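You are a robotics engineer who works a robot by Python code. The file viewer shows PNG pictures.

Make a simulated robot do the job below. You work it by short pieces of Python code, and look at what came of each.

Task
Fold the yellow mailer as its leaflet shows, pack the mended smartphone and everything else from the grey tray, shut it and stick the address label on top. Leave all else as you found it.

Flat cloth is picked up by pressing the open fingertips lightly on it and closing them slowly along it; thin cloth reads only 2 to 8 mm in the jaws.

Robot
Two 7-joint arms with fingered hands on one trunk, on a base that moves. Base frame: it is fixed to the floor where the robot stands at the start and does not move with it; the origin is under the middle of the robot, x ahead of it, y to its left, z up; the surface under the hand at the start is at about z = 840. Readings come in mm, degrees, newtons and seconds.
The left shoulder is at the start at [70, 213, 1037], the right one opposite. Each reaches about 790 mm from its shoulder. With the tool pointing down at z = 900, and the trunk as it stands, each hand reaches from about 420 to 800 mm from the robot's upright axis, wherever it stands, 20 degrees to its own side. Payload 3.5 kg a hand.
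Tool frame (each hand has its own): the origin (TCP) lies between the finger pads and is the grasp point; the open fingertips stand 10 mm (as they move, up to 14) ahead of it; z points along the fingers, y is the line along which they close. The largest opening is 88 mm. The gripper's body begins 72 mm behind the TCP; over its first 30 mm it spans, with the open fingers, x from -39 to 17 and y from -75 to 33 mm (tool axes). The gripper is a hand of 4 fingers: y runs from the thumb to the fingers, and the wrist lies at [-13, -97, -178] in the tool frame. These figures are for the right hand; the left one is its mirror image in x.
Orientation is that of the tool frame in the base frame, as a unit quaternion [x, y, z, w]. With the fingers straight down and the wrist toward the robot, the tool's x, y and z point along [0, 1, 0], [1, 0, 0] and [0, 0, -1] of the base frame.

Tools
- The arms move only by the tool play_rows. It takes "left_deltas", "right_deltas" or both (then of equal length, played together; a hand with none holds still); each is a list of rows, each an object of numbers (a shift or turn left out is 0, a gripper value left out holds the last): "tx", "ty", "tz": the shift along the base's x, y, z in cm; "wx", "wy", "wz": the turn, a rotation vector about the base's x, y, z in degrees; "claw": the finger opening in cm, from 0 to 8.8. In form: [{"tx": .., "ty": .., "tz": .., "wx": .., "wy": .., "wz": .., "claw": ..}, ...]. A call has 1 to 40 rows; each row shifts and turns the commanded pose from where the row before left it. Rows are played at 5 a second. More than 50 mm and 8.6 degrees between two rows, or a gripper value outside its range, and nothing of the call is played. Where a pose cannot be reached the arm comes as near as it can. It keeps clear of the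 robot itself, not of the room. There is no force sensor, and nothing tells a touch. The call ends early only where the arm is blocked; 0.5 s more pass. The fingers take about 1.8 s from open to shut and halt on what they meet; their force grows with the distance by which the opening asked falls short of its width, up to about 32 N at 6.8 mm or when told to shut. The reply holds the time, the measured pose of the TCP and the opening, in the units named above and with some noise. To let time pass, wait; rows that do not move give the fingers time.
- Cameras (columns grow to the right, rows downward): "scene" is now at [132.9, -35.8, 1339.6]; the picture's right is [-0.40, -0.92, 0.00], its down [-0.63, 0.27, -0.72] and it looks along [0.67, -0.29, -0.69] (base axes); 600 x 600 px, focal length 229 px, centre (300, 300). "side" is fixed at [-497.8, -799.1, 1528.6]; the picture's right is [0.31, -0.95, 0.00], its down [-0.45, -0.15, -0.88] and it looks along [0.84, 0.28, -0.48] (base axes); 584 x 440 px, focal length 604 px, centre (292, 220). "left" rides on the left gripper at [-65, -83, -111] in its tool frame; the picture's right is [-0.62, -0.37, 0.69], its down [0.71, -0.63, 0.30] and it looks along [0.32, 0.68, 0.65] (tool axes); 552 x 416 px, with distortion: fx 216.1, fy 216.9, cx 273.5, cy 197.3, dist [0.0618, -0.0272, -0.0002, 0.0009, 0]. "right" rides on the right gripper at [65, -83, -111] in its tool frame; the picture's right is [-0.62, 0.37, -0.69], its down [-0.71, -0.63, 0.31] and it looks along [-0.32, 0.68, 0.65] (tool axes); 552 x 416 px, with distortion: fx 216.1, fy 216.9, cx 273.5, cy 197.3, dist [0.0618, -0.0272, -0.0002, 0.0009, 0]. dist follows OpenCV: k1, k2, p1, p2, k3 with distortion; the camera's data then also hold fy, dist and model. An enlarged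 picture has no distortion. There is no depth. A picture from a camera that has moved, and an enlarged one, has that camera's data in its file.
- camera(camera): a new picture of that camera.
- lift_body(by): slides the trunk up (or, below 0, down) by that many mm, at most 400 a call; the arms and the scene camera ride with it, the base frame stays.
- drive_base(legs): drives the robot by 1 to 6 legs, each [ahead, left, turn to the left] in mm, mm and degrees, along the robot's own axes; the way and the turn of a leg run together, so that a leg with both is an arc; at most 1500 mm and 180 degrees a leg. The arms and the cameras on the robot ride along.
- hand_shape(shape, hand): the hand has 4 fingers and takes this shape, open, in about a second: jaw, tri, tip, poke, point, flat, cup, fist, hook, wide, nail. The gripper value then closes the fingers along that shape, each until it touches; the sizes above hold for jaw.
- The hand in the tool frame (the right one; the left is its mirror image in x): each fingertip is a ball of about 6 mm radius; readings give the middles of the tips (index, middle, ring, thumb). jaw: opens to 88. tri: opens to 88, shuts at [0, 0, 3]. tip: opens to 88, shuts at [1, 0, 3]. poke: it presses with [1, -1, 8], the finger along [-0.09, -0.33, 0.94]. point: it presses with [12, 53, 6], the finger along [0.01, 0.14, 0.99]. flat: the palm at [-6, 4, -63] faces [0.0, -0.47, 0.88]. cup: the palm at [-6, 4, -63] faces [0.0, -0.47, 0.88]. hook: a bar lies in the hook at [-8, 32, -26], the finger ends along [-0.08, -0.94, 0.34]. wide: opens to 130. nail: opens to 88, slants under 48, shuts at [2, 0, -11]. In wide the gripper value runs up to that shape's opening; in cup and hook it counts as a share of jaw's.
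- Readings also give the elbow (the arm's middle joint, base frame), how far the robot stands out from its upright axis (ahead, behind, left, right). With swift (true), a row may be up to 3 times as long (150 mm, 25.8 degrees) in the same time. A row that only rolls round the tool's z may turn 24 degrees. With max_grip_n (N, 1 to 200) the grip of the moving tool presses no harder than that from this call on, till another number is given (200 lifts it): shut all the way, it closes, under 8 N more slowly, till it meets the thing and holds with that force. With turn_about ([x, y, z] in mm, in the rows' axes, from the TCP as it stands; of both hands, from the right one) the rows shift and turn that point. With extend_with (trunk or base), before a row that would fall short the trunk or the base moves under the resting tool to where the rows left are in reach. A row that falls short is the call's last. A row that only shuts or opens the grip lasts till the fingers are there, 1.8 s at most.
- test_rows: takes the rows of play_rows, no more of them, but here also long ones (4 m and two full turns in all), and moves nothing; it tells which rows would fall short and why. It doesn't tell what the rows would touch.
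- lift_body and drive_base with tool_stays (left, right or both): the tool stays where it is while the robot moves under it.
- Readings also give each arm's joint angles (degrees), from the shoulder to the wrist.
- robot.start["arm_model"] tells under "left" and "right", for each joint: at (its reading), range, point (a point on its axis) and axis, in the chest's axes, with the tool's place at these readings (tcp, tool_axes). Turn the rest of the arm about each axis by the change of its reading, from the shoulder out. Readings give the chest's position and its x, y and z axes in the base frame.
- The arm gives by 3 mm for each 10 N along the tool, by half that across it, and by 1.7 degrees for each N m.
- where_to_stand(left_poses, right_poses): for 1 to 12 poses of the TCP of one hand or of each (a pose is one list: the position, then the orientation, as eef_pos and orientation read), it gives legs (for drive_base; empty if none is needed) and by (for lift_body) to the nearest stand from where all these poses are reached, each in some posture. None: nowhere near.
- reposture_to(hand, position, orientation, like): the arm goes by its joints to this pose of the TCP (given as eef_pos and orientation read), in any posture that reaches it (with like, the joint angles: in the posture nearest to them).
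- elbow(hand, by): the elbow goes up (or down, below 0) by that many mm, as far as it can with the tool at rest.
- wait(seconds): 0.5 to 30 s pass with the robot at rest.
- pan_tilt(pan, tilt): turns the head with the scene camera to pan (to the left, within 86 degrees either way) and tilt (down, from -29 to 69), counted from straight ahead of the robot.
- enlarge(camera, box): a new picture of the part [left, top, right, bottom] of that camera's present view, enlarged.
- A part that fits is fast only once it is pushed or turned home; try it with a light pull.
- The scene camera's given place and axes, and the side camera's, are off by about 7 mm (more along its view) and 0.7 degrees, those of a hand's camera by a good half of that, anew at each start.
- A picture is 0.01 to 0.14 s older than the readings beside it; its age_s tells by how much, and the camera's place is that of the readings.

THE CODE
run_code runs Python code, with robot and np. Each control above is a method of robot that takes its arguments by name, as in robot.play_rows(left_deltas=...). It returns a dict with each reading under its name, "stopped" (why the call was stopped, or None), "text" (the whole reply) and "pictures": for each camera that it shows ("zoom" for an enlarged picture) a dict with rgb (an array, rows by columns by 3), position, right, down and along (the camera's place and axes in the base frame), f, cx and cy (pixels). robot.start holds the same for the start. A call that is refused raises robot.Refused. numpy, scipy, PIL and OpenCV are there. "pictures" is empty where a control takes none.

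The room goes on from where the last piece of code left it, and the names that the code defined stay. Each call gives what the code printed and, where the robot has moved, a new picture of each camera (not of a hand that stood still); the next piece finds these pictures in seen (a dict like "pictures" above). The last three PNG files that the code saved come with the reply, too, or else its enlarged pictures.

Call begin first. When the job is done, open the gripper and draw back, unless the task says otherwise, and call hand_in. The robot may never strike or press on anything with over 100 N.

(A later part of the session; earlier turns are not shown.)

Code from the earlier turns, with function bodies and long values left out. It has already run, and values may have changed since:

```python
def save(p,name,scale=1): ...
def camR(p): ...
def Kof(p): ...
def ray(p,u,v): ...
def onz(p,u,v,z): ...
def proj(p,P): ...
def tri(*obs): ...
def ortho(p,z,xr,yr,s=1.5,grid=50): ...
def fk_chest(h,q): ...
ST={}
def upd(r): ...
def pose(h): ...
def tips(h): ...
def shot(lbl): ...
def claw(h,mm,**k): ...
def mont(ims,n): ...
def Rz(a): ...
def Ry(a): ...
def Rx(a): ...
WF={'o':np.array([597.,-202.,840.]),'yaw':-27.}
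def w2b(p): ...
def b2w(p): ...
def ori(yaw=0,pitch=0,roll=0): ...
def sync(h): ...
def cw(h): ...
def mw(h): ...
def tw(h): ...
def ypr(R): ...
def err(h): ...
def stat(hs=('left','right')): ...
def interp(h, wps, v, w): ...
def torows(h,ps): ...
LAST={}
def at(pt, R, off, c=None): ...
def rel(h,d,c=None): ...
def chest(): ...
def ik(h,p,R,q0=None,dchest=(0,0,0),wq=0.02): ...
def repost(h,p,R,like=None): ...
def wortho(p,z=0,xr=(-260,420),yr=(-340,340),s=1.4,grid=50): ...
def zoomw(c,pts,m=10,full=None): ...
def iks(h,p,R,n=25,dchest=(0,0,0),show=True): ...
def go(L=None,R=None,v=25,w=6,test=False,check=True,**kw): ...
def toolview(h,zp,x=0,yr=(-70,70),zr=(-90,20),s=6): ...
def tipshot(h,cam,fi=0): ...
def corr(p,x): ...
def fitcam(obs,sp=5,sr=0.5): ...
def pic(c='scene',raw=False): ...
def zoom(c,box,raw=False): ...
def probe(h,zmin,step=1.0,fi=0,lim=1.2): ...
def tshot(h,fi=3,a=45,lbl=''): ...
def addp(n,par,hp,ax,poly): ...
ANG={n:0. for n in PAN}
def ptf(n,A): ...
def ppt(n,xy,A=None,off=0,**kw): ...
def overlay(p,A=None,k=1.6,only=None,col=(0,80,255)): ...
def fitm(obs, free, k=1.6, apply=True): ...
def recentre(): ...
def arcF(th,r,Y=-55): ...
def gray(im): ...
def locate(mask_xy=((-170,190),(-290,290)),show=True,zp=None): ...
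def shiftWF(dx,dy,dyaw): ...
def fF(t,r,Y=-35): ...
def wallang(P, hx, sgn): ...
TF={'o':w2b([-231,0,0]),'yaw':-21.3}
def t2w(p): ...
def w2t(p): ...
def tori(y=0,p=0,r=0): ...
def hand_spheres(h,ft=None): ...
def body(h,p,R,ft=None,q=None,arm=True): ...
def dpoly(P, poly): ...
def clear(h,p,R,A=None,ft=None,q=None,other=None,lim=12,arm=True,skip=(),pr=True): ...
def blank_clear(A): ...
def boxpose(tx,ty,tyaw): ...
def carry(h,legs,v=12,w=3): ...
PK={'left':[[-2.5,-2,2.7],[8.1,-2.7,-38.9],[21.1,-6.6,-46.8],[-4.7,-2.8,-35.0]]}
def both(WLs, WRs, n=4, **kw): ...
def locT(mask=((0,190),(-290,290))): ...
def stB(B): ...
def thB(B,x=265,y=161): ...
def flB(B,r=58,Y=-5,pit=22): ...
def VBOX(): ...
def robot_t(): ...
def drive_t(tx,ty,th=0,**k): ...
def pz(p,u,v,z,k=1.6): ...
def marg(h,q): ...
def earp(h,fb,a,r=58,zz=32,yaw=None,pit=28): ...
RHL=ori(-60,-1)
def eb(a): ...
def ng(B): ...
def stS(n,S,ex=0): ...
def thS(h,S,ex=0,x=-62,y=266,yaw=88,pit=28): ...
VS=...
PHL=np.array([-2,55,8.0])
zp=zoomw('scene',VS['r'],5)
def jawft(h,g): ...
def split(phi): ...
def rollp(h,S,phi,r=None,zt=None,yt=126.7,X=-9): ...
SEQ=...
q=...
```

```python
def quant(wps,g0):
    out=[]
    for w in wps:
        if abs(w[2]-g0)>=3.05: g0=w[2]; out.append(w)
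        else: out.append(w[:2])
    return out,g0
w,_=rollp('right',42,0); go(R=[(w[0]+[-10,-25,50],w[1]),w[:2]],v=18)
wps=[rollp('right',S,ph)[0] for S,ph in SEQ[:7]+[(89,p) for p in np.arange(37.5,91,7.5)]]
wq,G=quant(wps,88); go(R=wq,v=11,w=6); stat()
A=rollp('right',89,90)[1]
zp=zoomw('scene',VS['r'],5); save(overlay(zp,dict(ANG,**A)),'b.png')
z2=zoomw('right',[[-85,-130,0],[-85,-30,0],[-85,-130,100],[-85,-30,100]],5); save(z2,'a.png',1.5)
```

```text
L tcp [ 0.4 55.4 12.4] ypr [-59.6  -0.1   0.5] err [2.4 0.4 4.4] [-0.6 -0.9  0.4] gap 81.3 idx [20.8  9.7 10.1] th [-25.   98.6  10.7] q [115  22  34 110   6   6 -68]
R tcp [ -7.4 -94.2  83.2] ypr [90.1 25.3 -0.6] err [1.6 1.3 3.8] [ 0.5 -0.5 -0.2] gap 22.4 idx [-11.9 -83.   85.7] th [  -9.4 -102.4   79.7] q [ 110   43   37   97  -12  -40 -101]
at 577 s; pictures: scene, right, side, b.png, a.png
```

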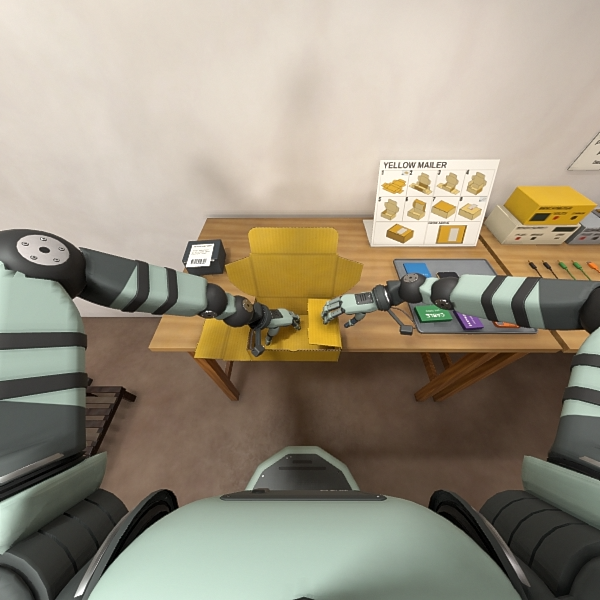

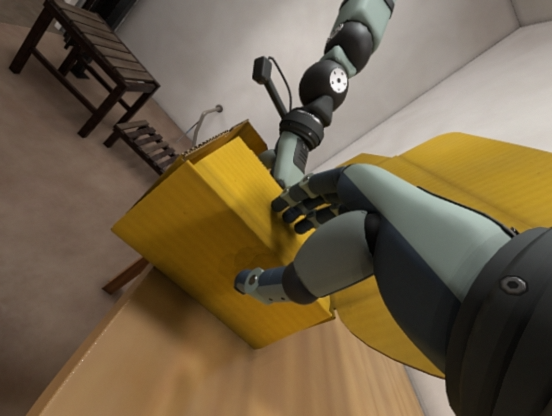

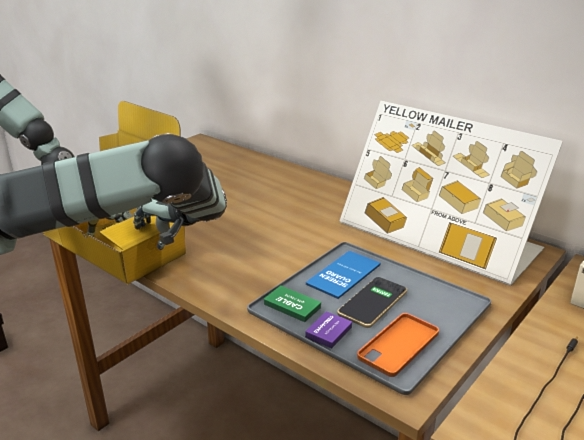

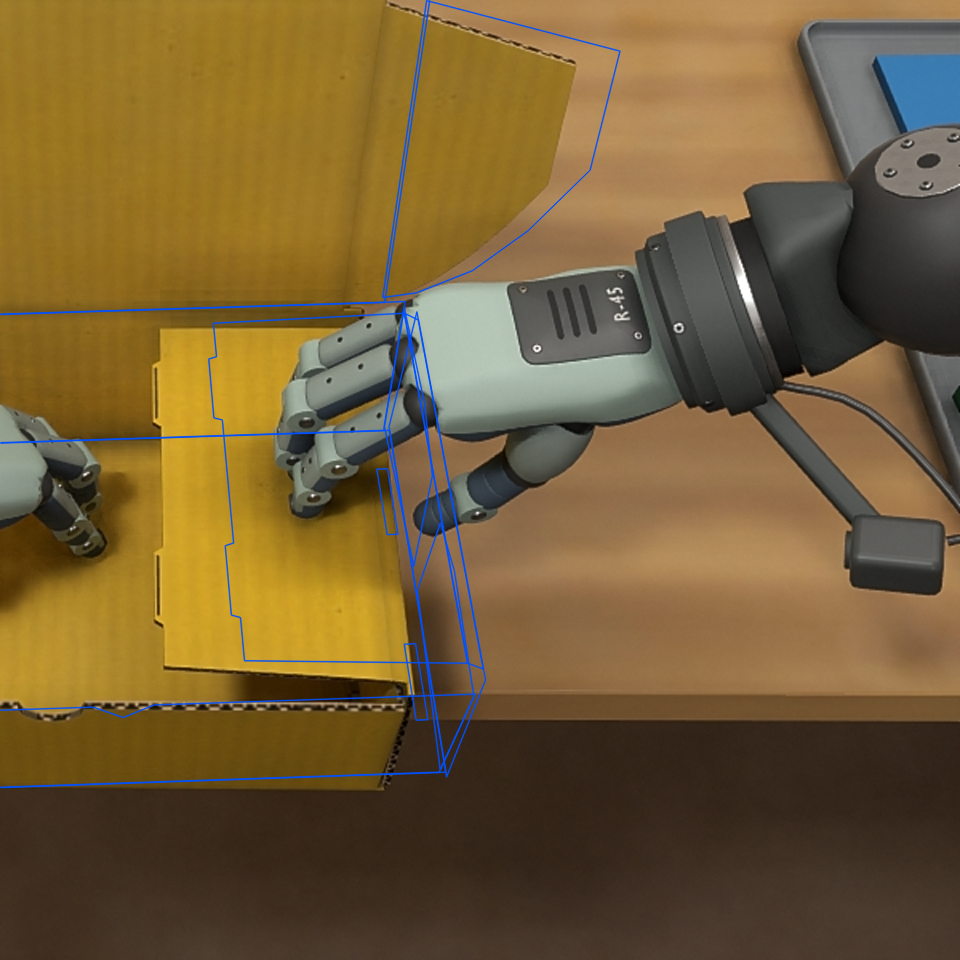

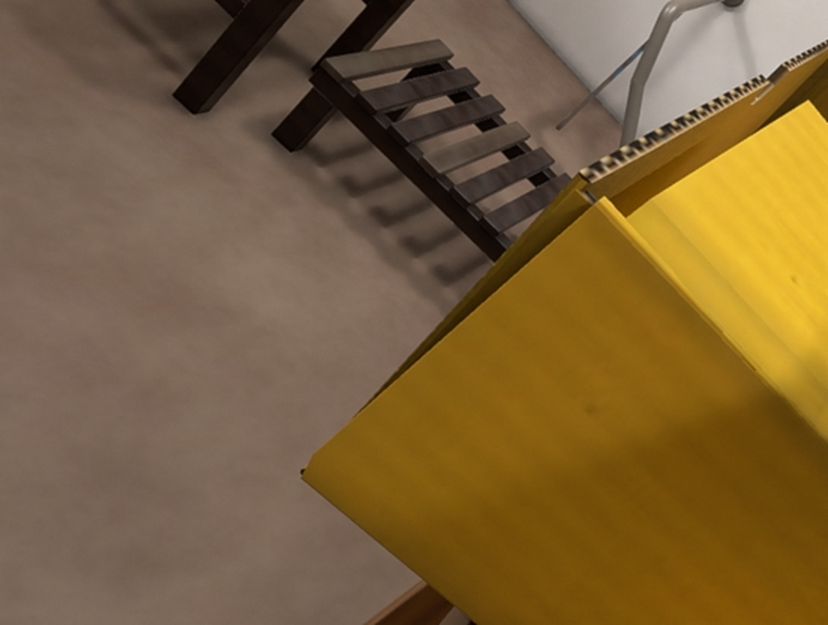

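```python
print(LAST['r']['right_fingertips'],G,[round(w[2]) if len(w)>2 else None for w in wq])
for i in range(3):
    upd(robot.wait(seconds=0.7)); print(ST['right_finger_gap'],ST['right_fingertips'])
stat()
zp=zoomw('scene',[[-90,300,0],[-90,-200,0],[90,300,0],[90,-200,0],[80,-180,200]],5); save(overlay(zp,dict(ANG,**A)),'b.png')
```

```text
[[4.5, 11.2, 2.5], [-7.6, 14.9, 1.9], [-22.6, 21.8, -0.3], [2.0, -8.9, -0.3]] 61.0619586528763 [None, None, None, None, None, None, None, None, 82, None, 75, 71, 66, 61, None]
62.5 [[5.2, 36.7, 4.1], [-9.3, 39.3, 2.6], [-23.2, 36.8, 0.0], [0.0, -36.9, 2.9]]
61.9 [[5.3, 37.8, 4.2], [-9.1, 35.9, 3.2], [-23.2, 36.8, 0.0], [0.0, -36.9, 2.9]]
61.9 [[5.3, 37.8, 4.2], [-9.1, 35.2, 4.1], [-23.2, 36.8, 0.0], [0.0, -36.9, 2.9]]
L tcp [-0.4 53.6 11.7] ypr [-59.7  -0.2   0.4] err [ 1.6 -1.4  3.7] [-0.5 -0.7  0.3] gap 82.5 idx [20.   7.9  9.3] th [-25.7  96.9  10.1] q [115  22  34 110   6   6 -68]
R tcp [ -8.6 -92.8  80.9] ypr [89.9 25.1 -0.3] err [0.4 2.7 1.5] [ 0.3 -0.3 -0.2] gap 61.9 idx [-13.8 -56.7  93.1] th [  -8.6 -125.    62.6] q [ 110   43   37   97  -12  -40 -102]
at 579 s; pictures: scene, side, b.png
```

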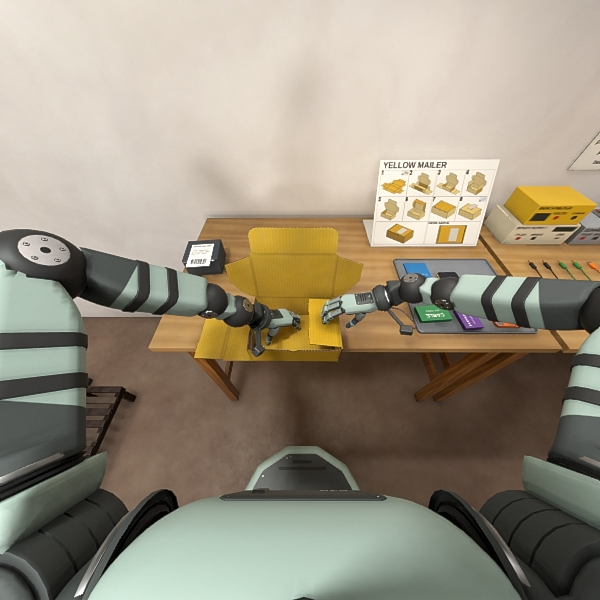

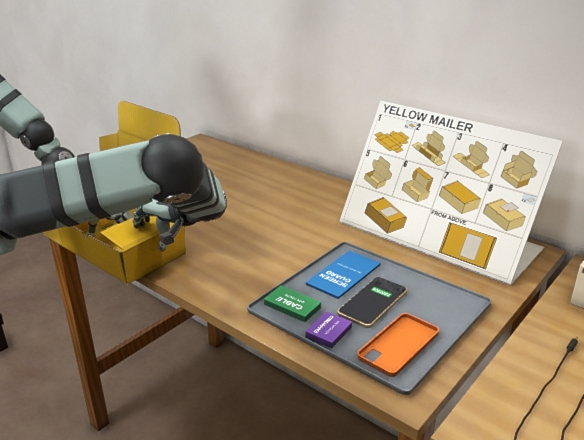

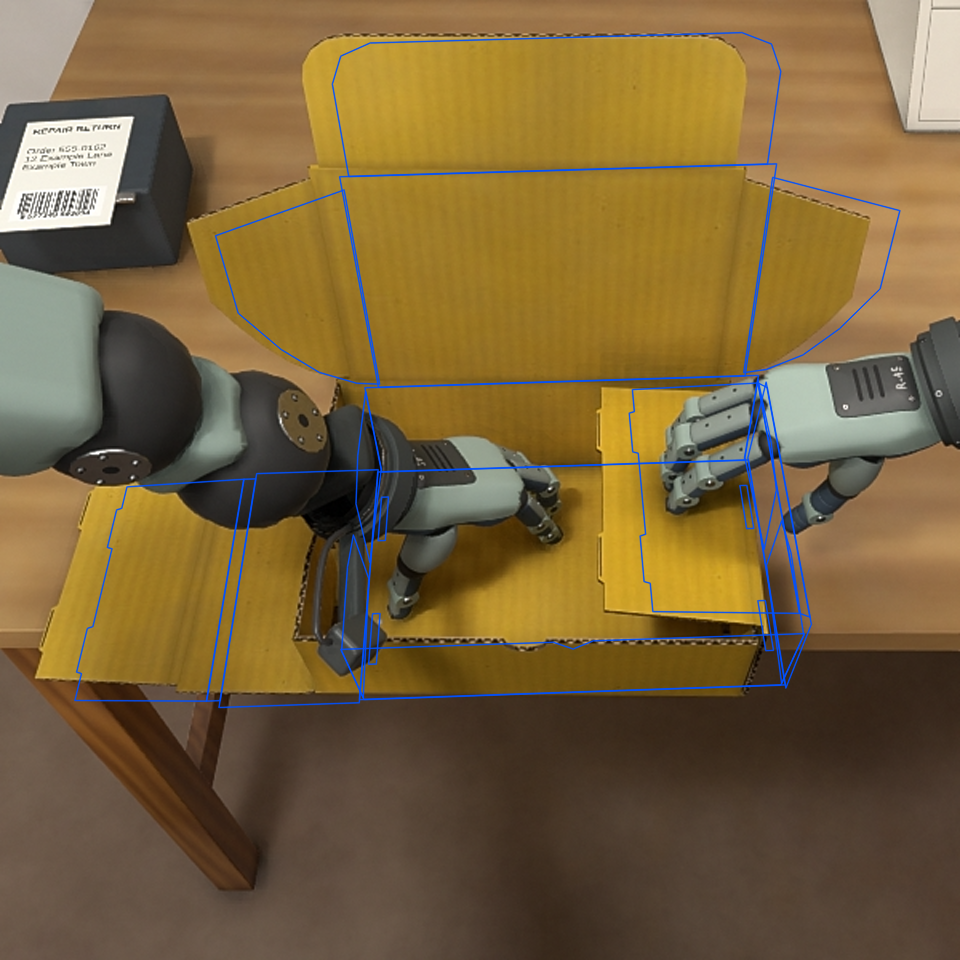

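```python
ANG.update(A)
fitm([(zp,'Il',(-71,277),(36,679)),(zp,'Il',(71,277),(92,489)),(zp,'Sr',(-78,-118.5),(745,695)),(zp,'F',(-152.3,116),(294,638)),(zp,'F',(-152.3,-116),(763,637)),
      (zp,'lid',(303,108),(310,166)),(zp,'lid',(303,-108),(747,169)),(zp,'Wr',(272,-175.6),(868,217)),(zp,'Wl',(272,175.6),(188,221)),(zp,'Ir',(71,-277),(601,388)),(zp,'Ir',(-71,-277),(605,610)),(zp,'Ir',(-74,-203.5),(757,625))],['dx','dy','dyaw','B','F','Pr','Ir'])
recentre(); stat(); print(w2t([0,0,0]),WF['yaw']-TF['yaw'])
z2=zoomw('side',[[-85,-130,0],[-85,-20,0],[-85,-130,100],[80,-130,100],[80,-130,0]],8); save(overlay(z2),'a.png')
```

```text
{'dx': -1.4, 'dy': 20.1, 'dyaw': -2.0, 'B': 83.6, 'F': 88.4, 'Pr': 60.0, 'Ir': 24.6} res [ 1.1  5.1  6.1 -7.9  0.4  2.1  1.3  0.2 -2.5  0.3 -1.4  1.1 -2.7 -2.5  0.  -0.8 -1.4  1.9  0.6 -0.4  1.8  1.2 -1.7 -0.2]
WF [466.  -81.2 840. ] -21.19
L tcp [-0.2 33.6 11.7] ypr [-57.7  -0.2   0.4] err [ 1.6 -1.3  3.7] [-0.5 -0.7  0.3] gap 82.5 idx [ 21.8 -11.4   9.3] th [-27.   75.9  10.1] q [115  22  34 110   6   6 -68]
R tcp [  -3.2 -113.    80.9] ypr [91.9 25.1 -0.3] err [0.3 2.7 1.5] [ 0.3 -0.3 -0.2] gap 61.9 idx [ -9.7 -77.2  93.1] th [  -2.1 -145.2   62.6] q [ 110   43   37   97  -12  -40 -102]
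[37. 52.  0.] 0.10650507245462038
at 579 s; pictures: a.png
```

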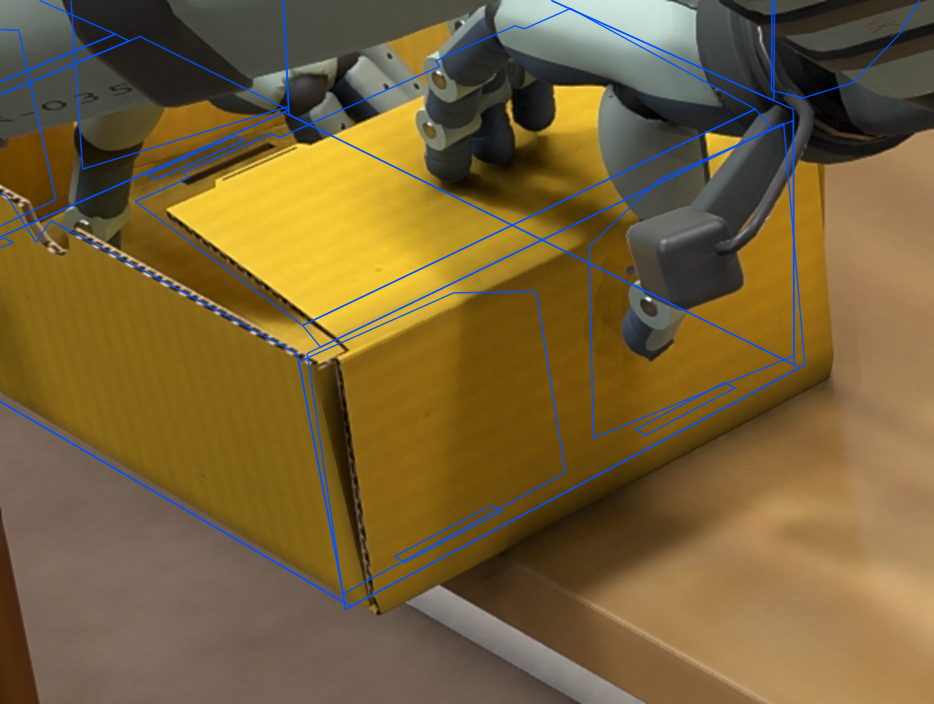

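```python
def jp(h,yt,zt,g,pit,X=-7):
    # thumb tip centre at |Y|=yt, z=zt
    s=1 if h=='left' else -1; return at([X,s*yt,zt],ori(-s*90,pit),[0,-(g/2+6),2.5])
w=jp('right',131,66,46,27); go(R=[w+(46,)],v=4,max_grip_n=3); print(ST['right_finger_gap'])
upd(robot.wait(seconds=1)); stat(['right'])
go(R=[jp('right',127,62,46,22),jp('right',126.5,56,46,14),jp('right',126.5,50,46,8)],v=4,w=3); stat()
zp=zoomw('scene',VS['r'],5); save(overlay(zp,dict(ANG,Sr=90,Pr=80,Ir=40)),'b.png')
z2=zoomw('side',[[-85,-130,0],[-85,-20,0],[-85,-130,100],[80,-130,100],[80,-130,0]],8); save(z2,'a.png',1.4)
```

```text
45.1
R tcp [  -5.5 -103.8   82.4] ypr [89.9 27.5 -0.3] err [1.5 2.5 1. ] [ 0.5 -0.2 -0.2] gap 46.2 idx [-10.5 -75.8  91.6] th [  -5.3 -129.3   66.8] q [ 109   44   38   99  -13  -37 -101]
L tcp [-0.2 33.  11.9] ypr [-57.8   0.    0.5] err [ 1.6 -1.9  3.9] [-0.6 -0.9  0.2] gap 82.2 idx [ 21.7 -12.    9.7] th [-26.9  75.4  10.1] q [115  22  34 110   6   6 -68]
R tcp [ -4.3 -96.   60.4] ypr [89.6  8.4 -0.5] err [2.7 2.2 3.9] [ 0.4 -0.5 -0.4] gap 47.1 idx [ -9.1 -66.4  59.9] th [  -4.4 -125.    53.3] q [116  33  36 102   1 -28 -98]
at 584 s; pictures: scene, right, side, b.png, a.png
```

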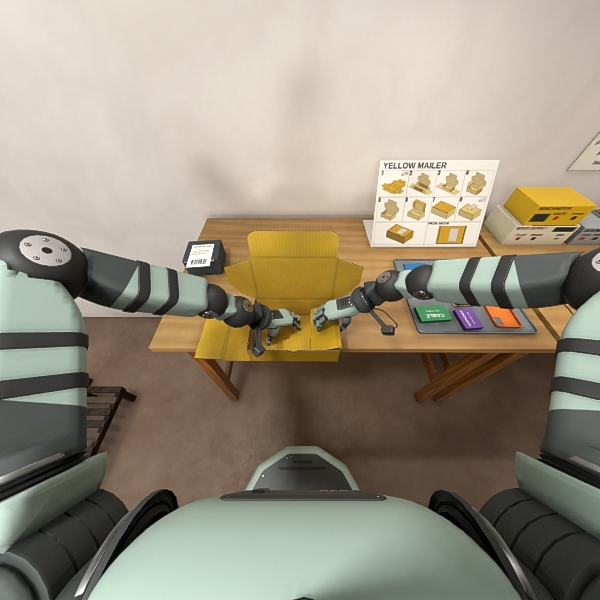

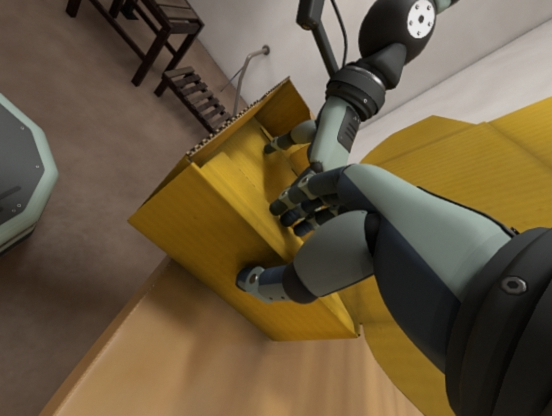

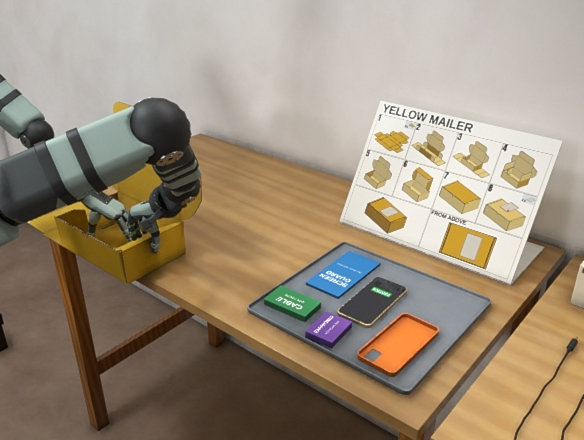

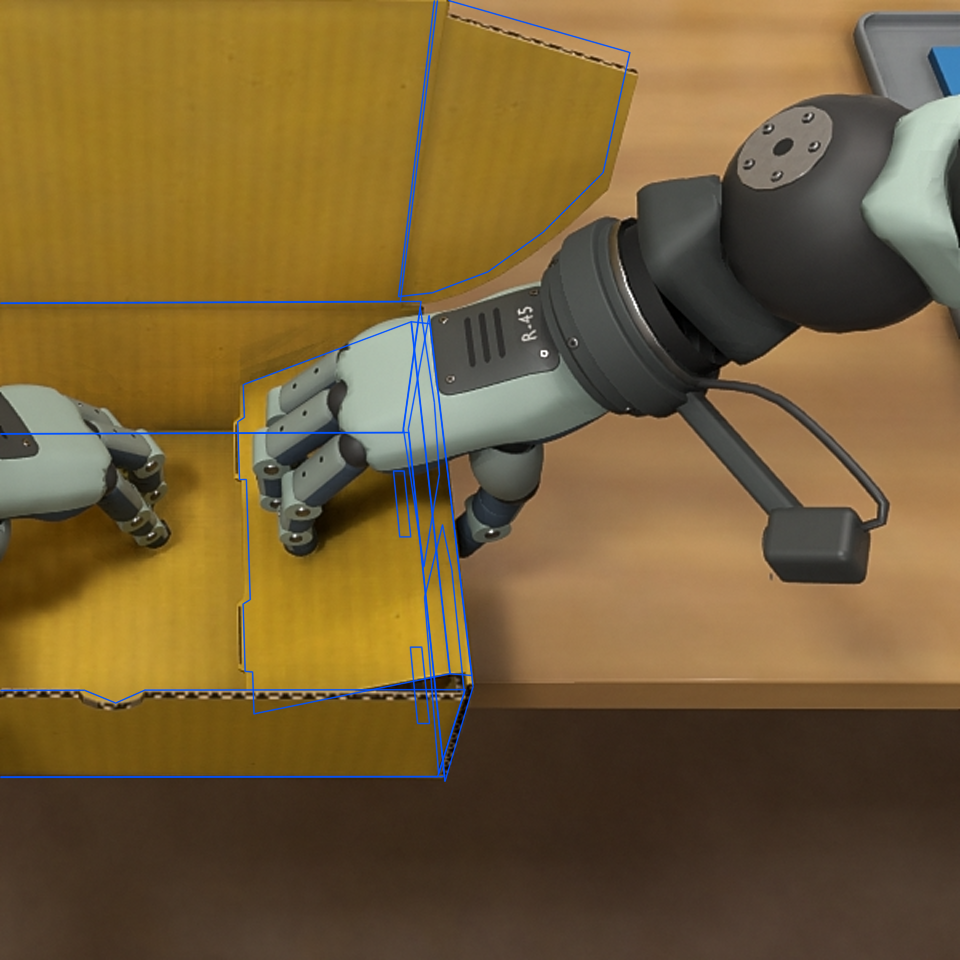

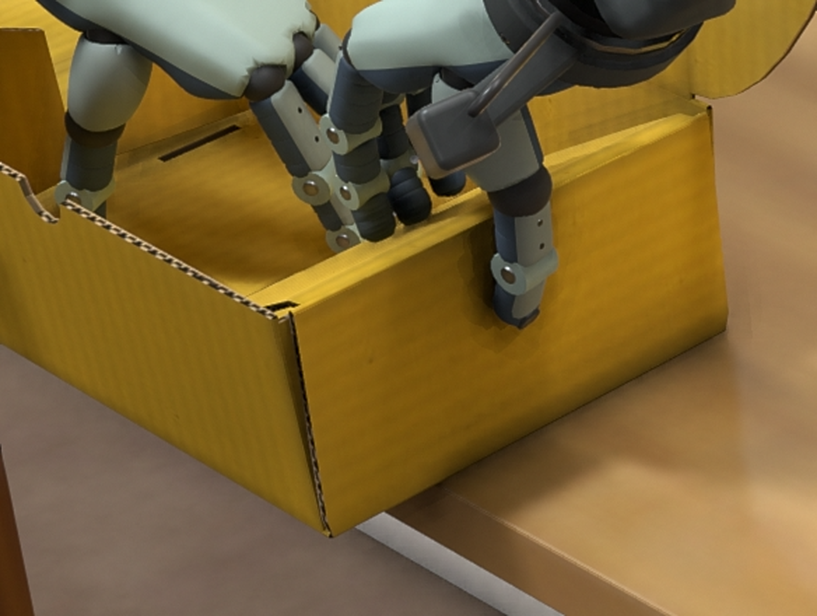

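```python
go(R=[jp('right',127.5,44,46,4),jp('right',128,37,46,0),jp('right',128,31,46,0)],v=4,w=3); stat(['right'])
z1=zoomw('scene',VS['r'],5)
go(L=[rel('left',[0,0,12]),rel('left',[0,0,25])],v=8)
go(R=[(np.array([-7,-104.5,34.]),ori(90,0),0),(np.array([-7,-116,34.]),ori(90,0))],v=4,max_grip_n=10)
upd(robot.wait(seconds=1.5)); stat(['right']); print(ST['right_fingertips'])
zp=zoomw('scene',VS['r'],5); save(np.hstack([z1['rgb'],zp['rgb']]),'b.png',1.3)
z2=zoomw('left',[[-75,-120,0],[-75,-70,0],[75,-120,80],[75,-70,0],[-75,-120,80]],8); save(z2,'a.png',1.6)
```

```text
R tcp [ -6.6 -95.6  35.8] ypr [90.   0.1 -0.5] err [0.4 3.4 2.3] [ 0.1 -0.5 -0. ] gap 45.8 idx [-11.7 -66.5  31.1] th [  -6.2 -125.1   32.7] q [116  26  34 101   5 -24 -97]
R tcp [  -5.  -113.9   35.3] ypr [89.8  0.2 -0.5] err [2.  2.1 1.3] [ 0.2 -0.5 -0.2] gap 21.9 idx [ -9.8 -97.2  32.4] th [  -5.3 -130.9   33.2] q [117  28  32 101   5 -25 -99]
[[4.9, 16.7, 2.9], [-9.5, 17.5, 3.2], [-22.8, 16.1, -0.5], [0.2, -17.0, 2.0]]
at 592 s; pictures: scene, right, left, side, b.png, a.png
```

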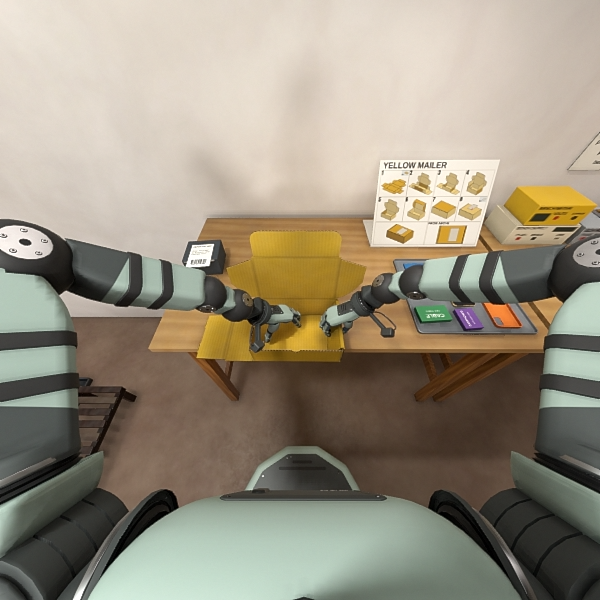

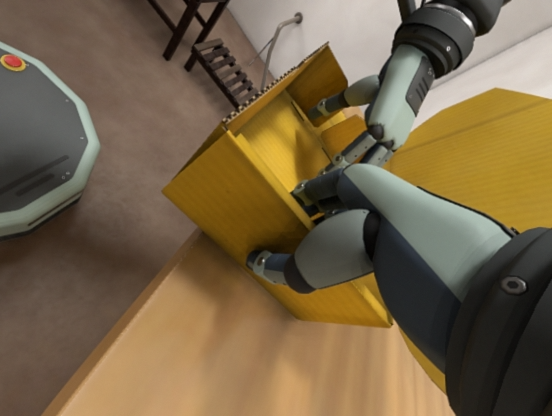

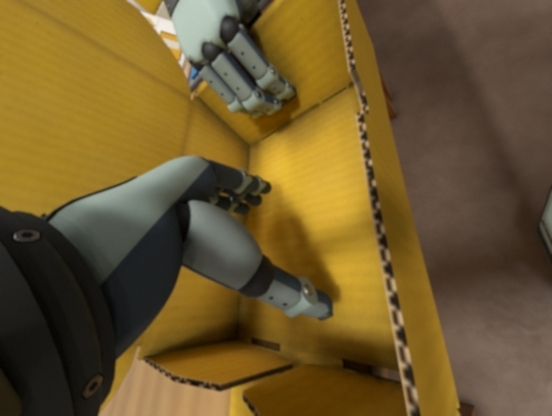

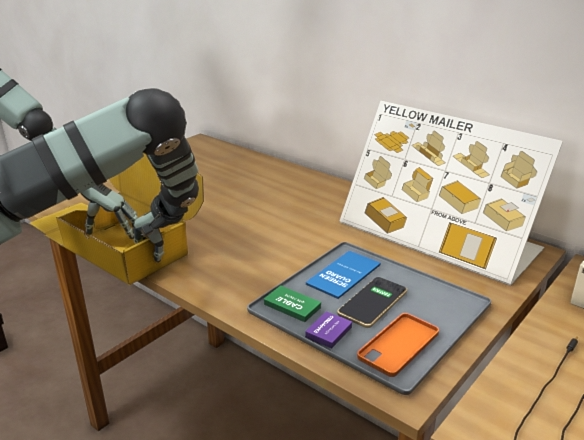

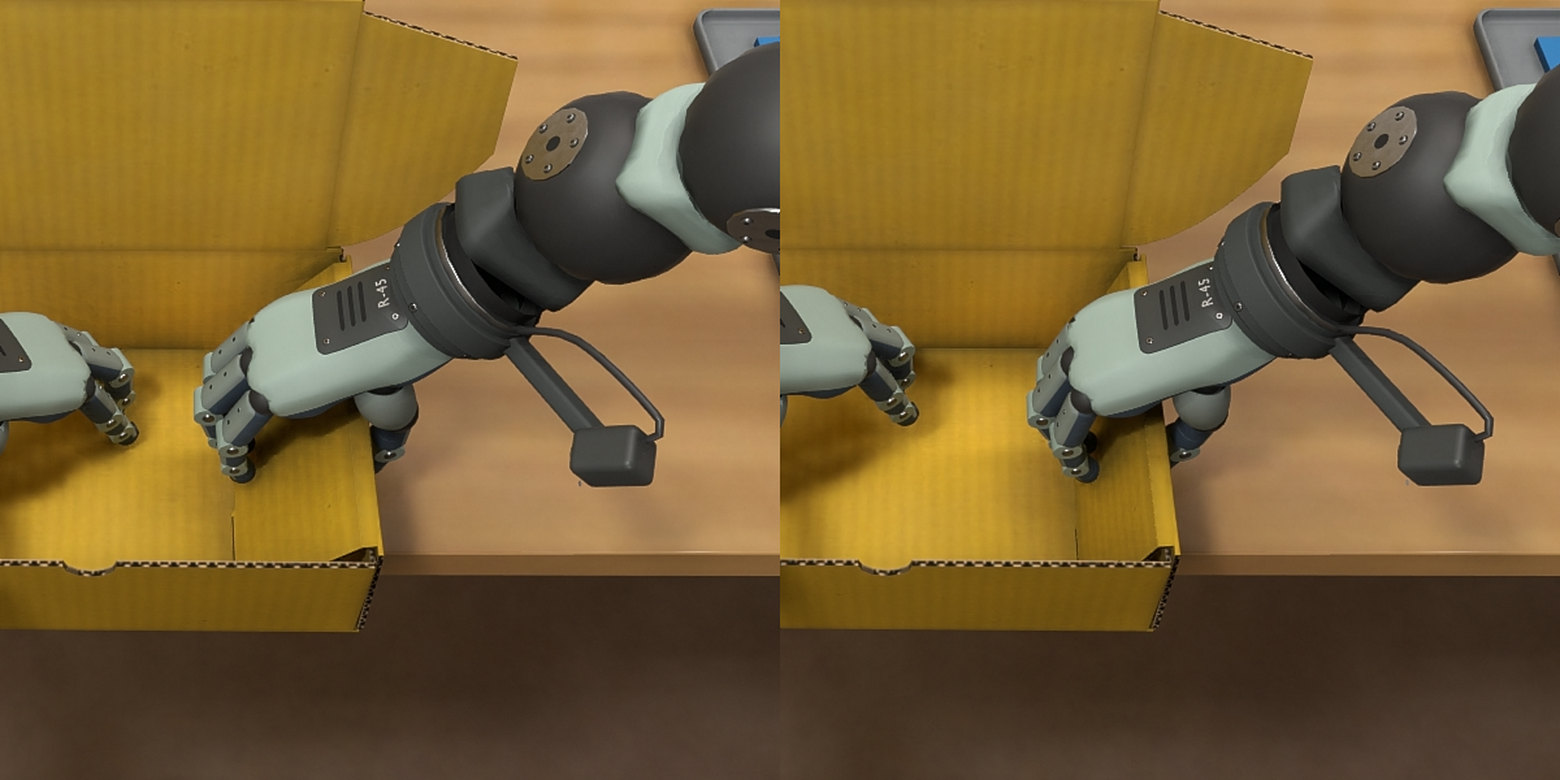

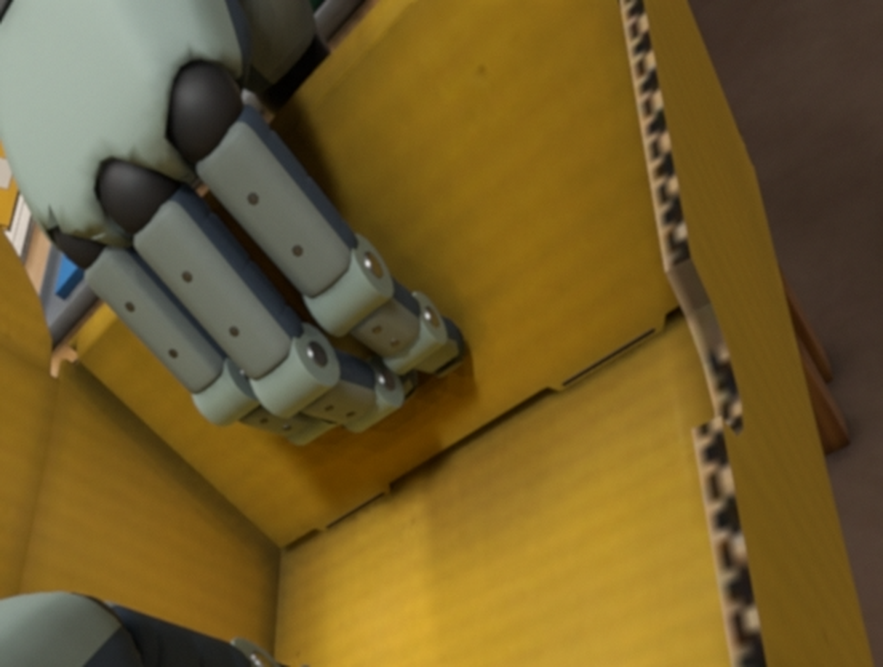

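```python
ims=[]
VT={'r':[[-75,-120,0],[-75,-80,0],[75,-120,30],[75,-80,0],[-75,-120,30]],'l':[[-75,120,0],[-75,80,0],[75,120,30],[75,80,0],[-75,120,30]]}
for f in (18,30):
    claw('right',0,max_grip_n=f); upd(robot.wait(seconds=1.5)); print(f,ST['right_finger_gap'],ST['right_fingertips'])
    ims.append(zoomw('left',VT['r'],5)['rgb'])
    if ST['right_finger_gap']<12: break
save(np.hstack(ims),'a.png',1.5); stat(['right'])
```

```text
18 19.3 [[5.2, 15.6, 3.7], [-8.2, 16.6, 3.1], [-23.0, 15.9, 0.0], [-0.5, -14.9, 1.9]]
30 10.0 [[4.8, 9.4, 1.8], [-10.3, 9.4, 1.6], [-22.2, 8.9, -2.1], [-0.4, -7.8, -0.9]]
R tcp [  -5.  -113.9   35.4] ypr [89.8  0.2 -0.5] err [2.  2.1 1.4] [ 0.2 -0.5 -0.2] gap 10.0 idx [  -9.7 -104.5   33.6] th [  -4.6 -121.7   36.3] q [117  28  32 101   5 -25 -99]
at 597 s; pictures: scene, right, side, a.png
```

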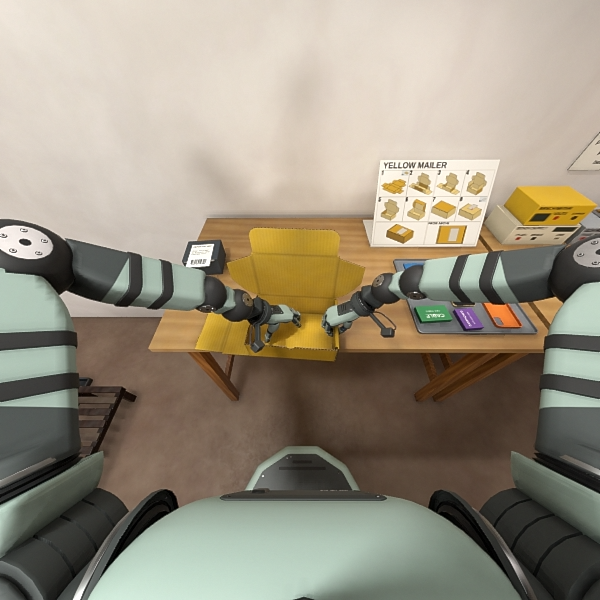

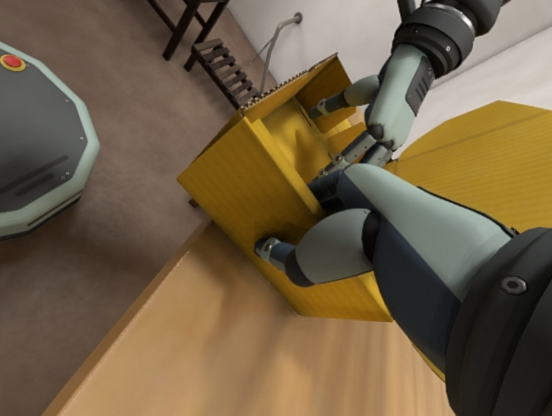

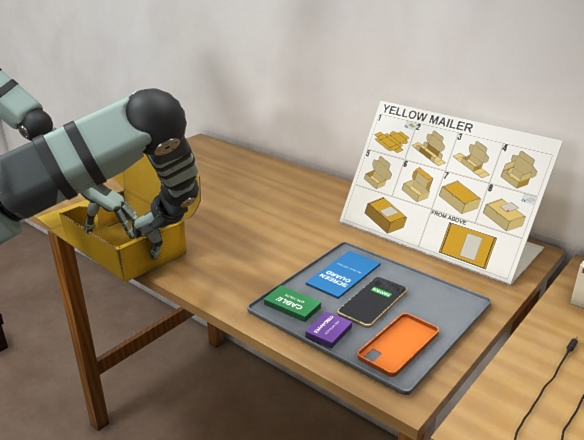

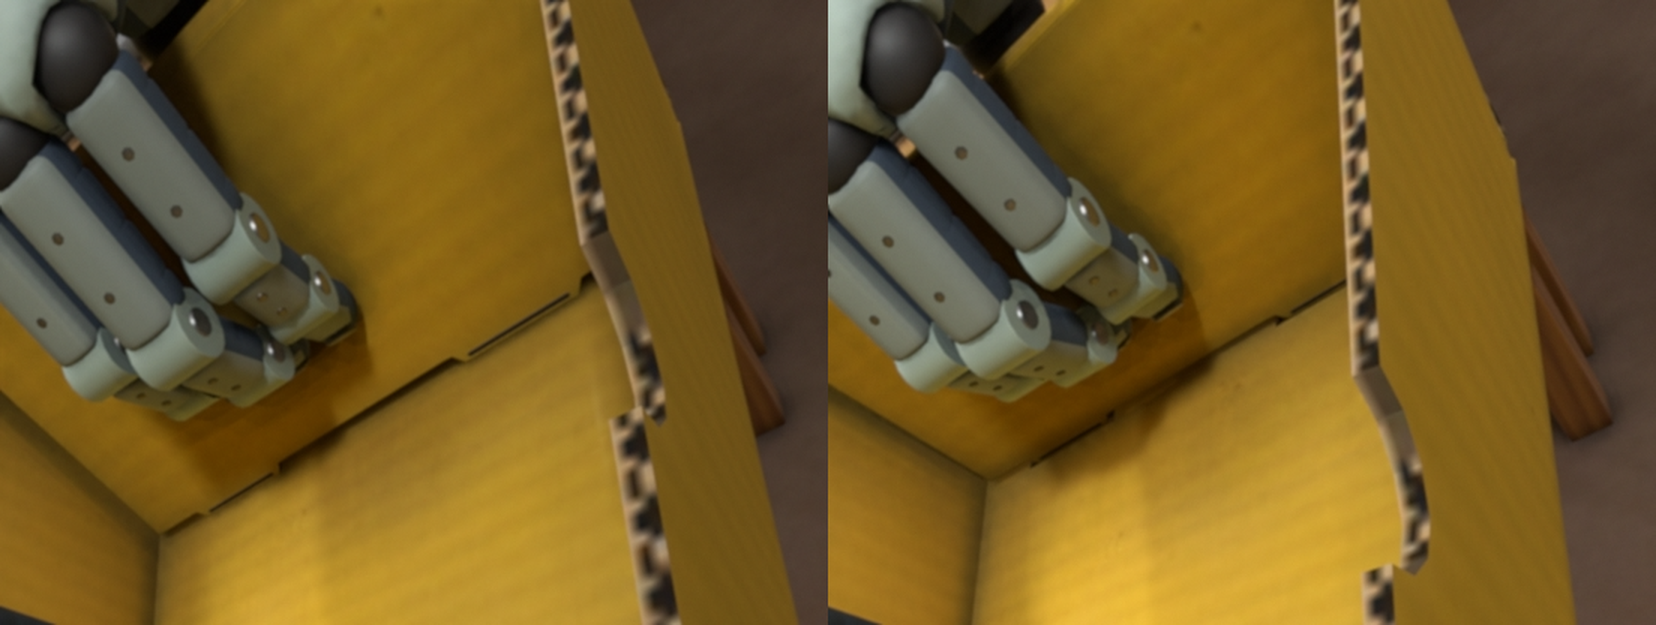

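```python
claw('right',25); claw('right',50); upd(robot.wait(seconds=0.5)); z1=zoomw('left',VT['r'],5)
go(R=[rel('right',[0,0,70]),([-30,-260,150],ori(75,10))],v=20)
z2=zoomw('left',VT['r'],5); save(np.hstack([z1['rgb'],z2['rgb']]),'a.png',1.5)
go(L=[rel('left',[0,0,85]),([-30,290,150],ori(-75,15))],v=20)
ANG.update(Sr=90,Pr=90,Ir=90,B=87,F=89)
VB2=[[-90,300,0],[-90,-150,0],[90,300,0],[90,-150,0],[80,-180,230]]
zp=zoomw('scene',VB2,5); save(overlay(zp),'b.png')
```

```text
at 606 s; pictures: scene, right, left, side, a.png, b.png
```

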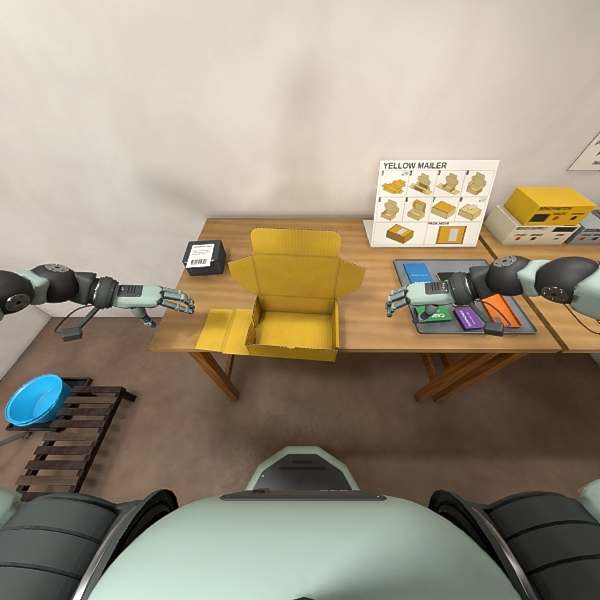

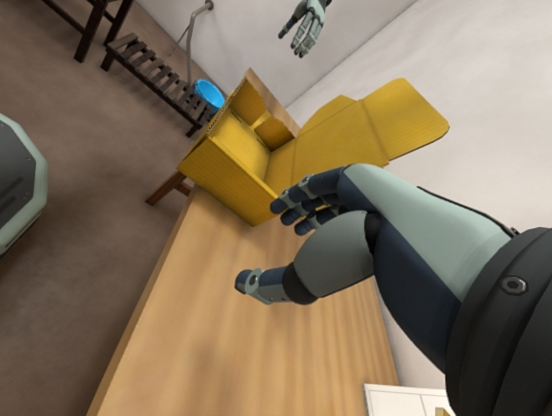

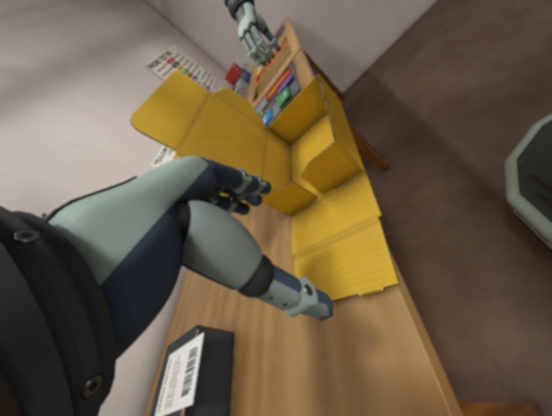

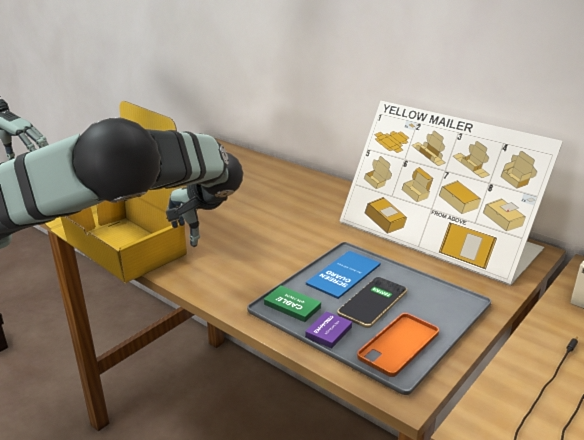

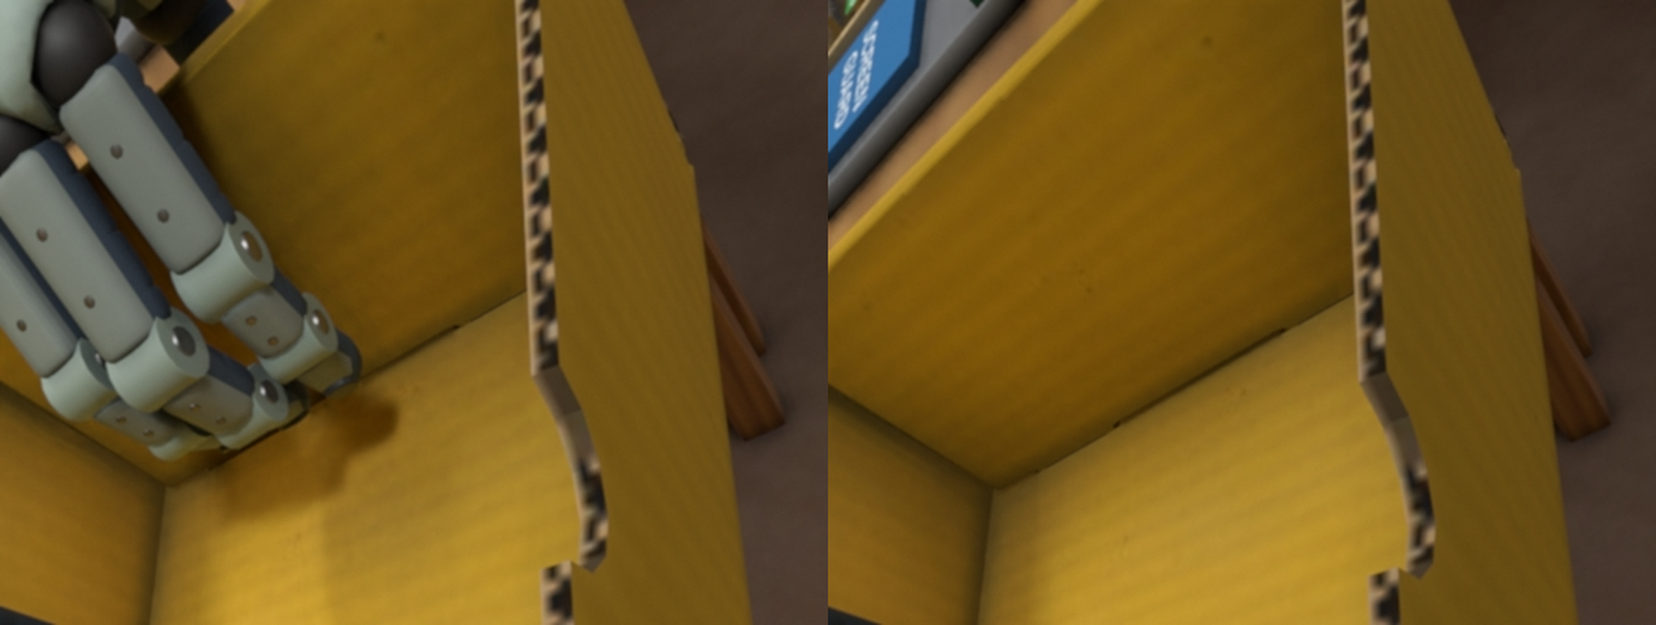

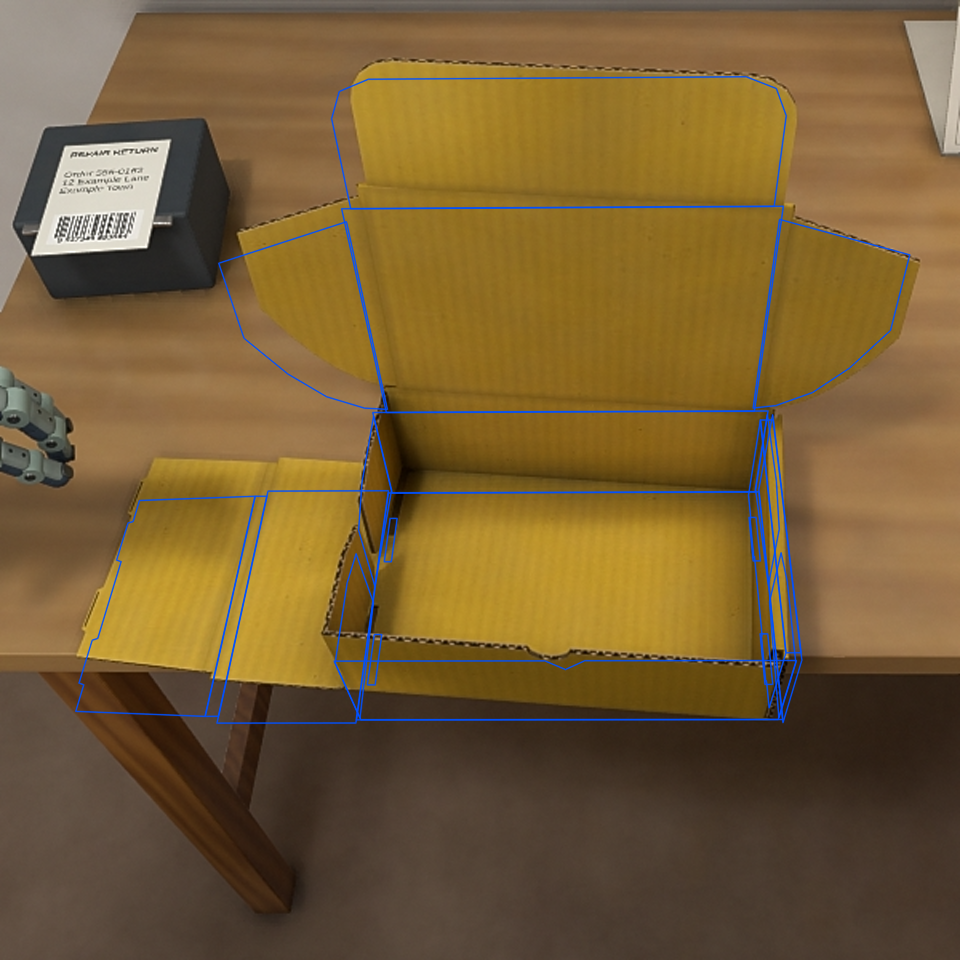

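```python
fitm([(zp,'Il',(-71,277),(77,655)),(zp,'Il',(71,277),(155,458)),(zp,'Sl',(-78,196),(212,679)),(zp,'Sl',(78,196),(280,458)),(zp,'F',(-152.3,116),(323,632)),(zp,'F',(-152.3,-116),(778,664)),
      (zp,'lid',(303,108),(356,184)),(zp,'lid',(303,-108),(795,204)),(zp,'Wr',(272,-175.6),(920,261)),(zp,'Wl',(272,175.6),(238,231))],['dx','dy','dyaw','B','F'])
recentre(); print(w2t([0,0,0]),WF['yaw']-TF['yaw'])
upd(robot.hand_shape(shape='poke',hand='left'))
Rp=ori(-65,0)
go(L=[at([-50,130,130],Rp,PK['left'][0]),at([-55,85,110],Rp,PK['left'][0]),at([-60,85,58],Rp,PK['left'][0])],v=18)
go(L=[at([-69-23,85,58],Rp,PK['left'][0])],v=4)
go(L=[rel('left',[10,0,0]),rel('left',[10,0,60]),([-40,290,150],ori(-75,15))],v=18)
zp=zoomw('scene',VB2,5); save(overlay(zp),'b.png')
```

```text
{'dx': 10.2, 'dy': 2.4, 'dyaw': -4.6, 'B': 87.1, 'F': 86.4} res [ 1.3  1.3  1.9  0.5  0.1 -0.3  1.  -0.1 -0.7 -0.5 -0.2  0.3  0.4 -0.2 -1.9  0.5 -0.6 -0.1 -0.4 -0.2]
WF [476.3 -82.6 840. ] -25.84
[47.3 54.4  0. ] -4.5422672956037395
at 618 s; pictures: scene, left, side, b.png
```

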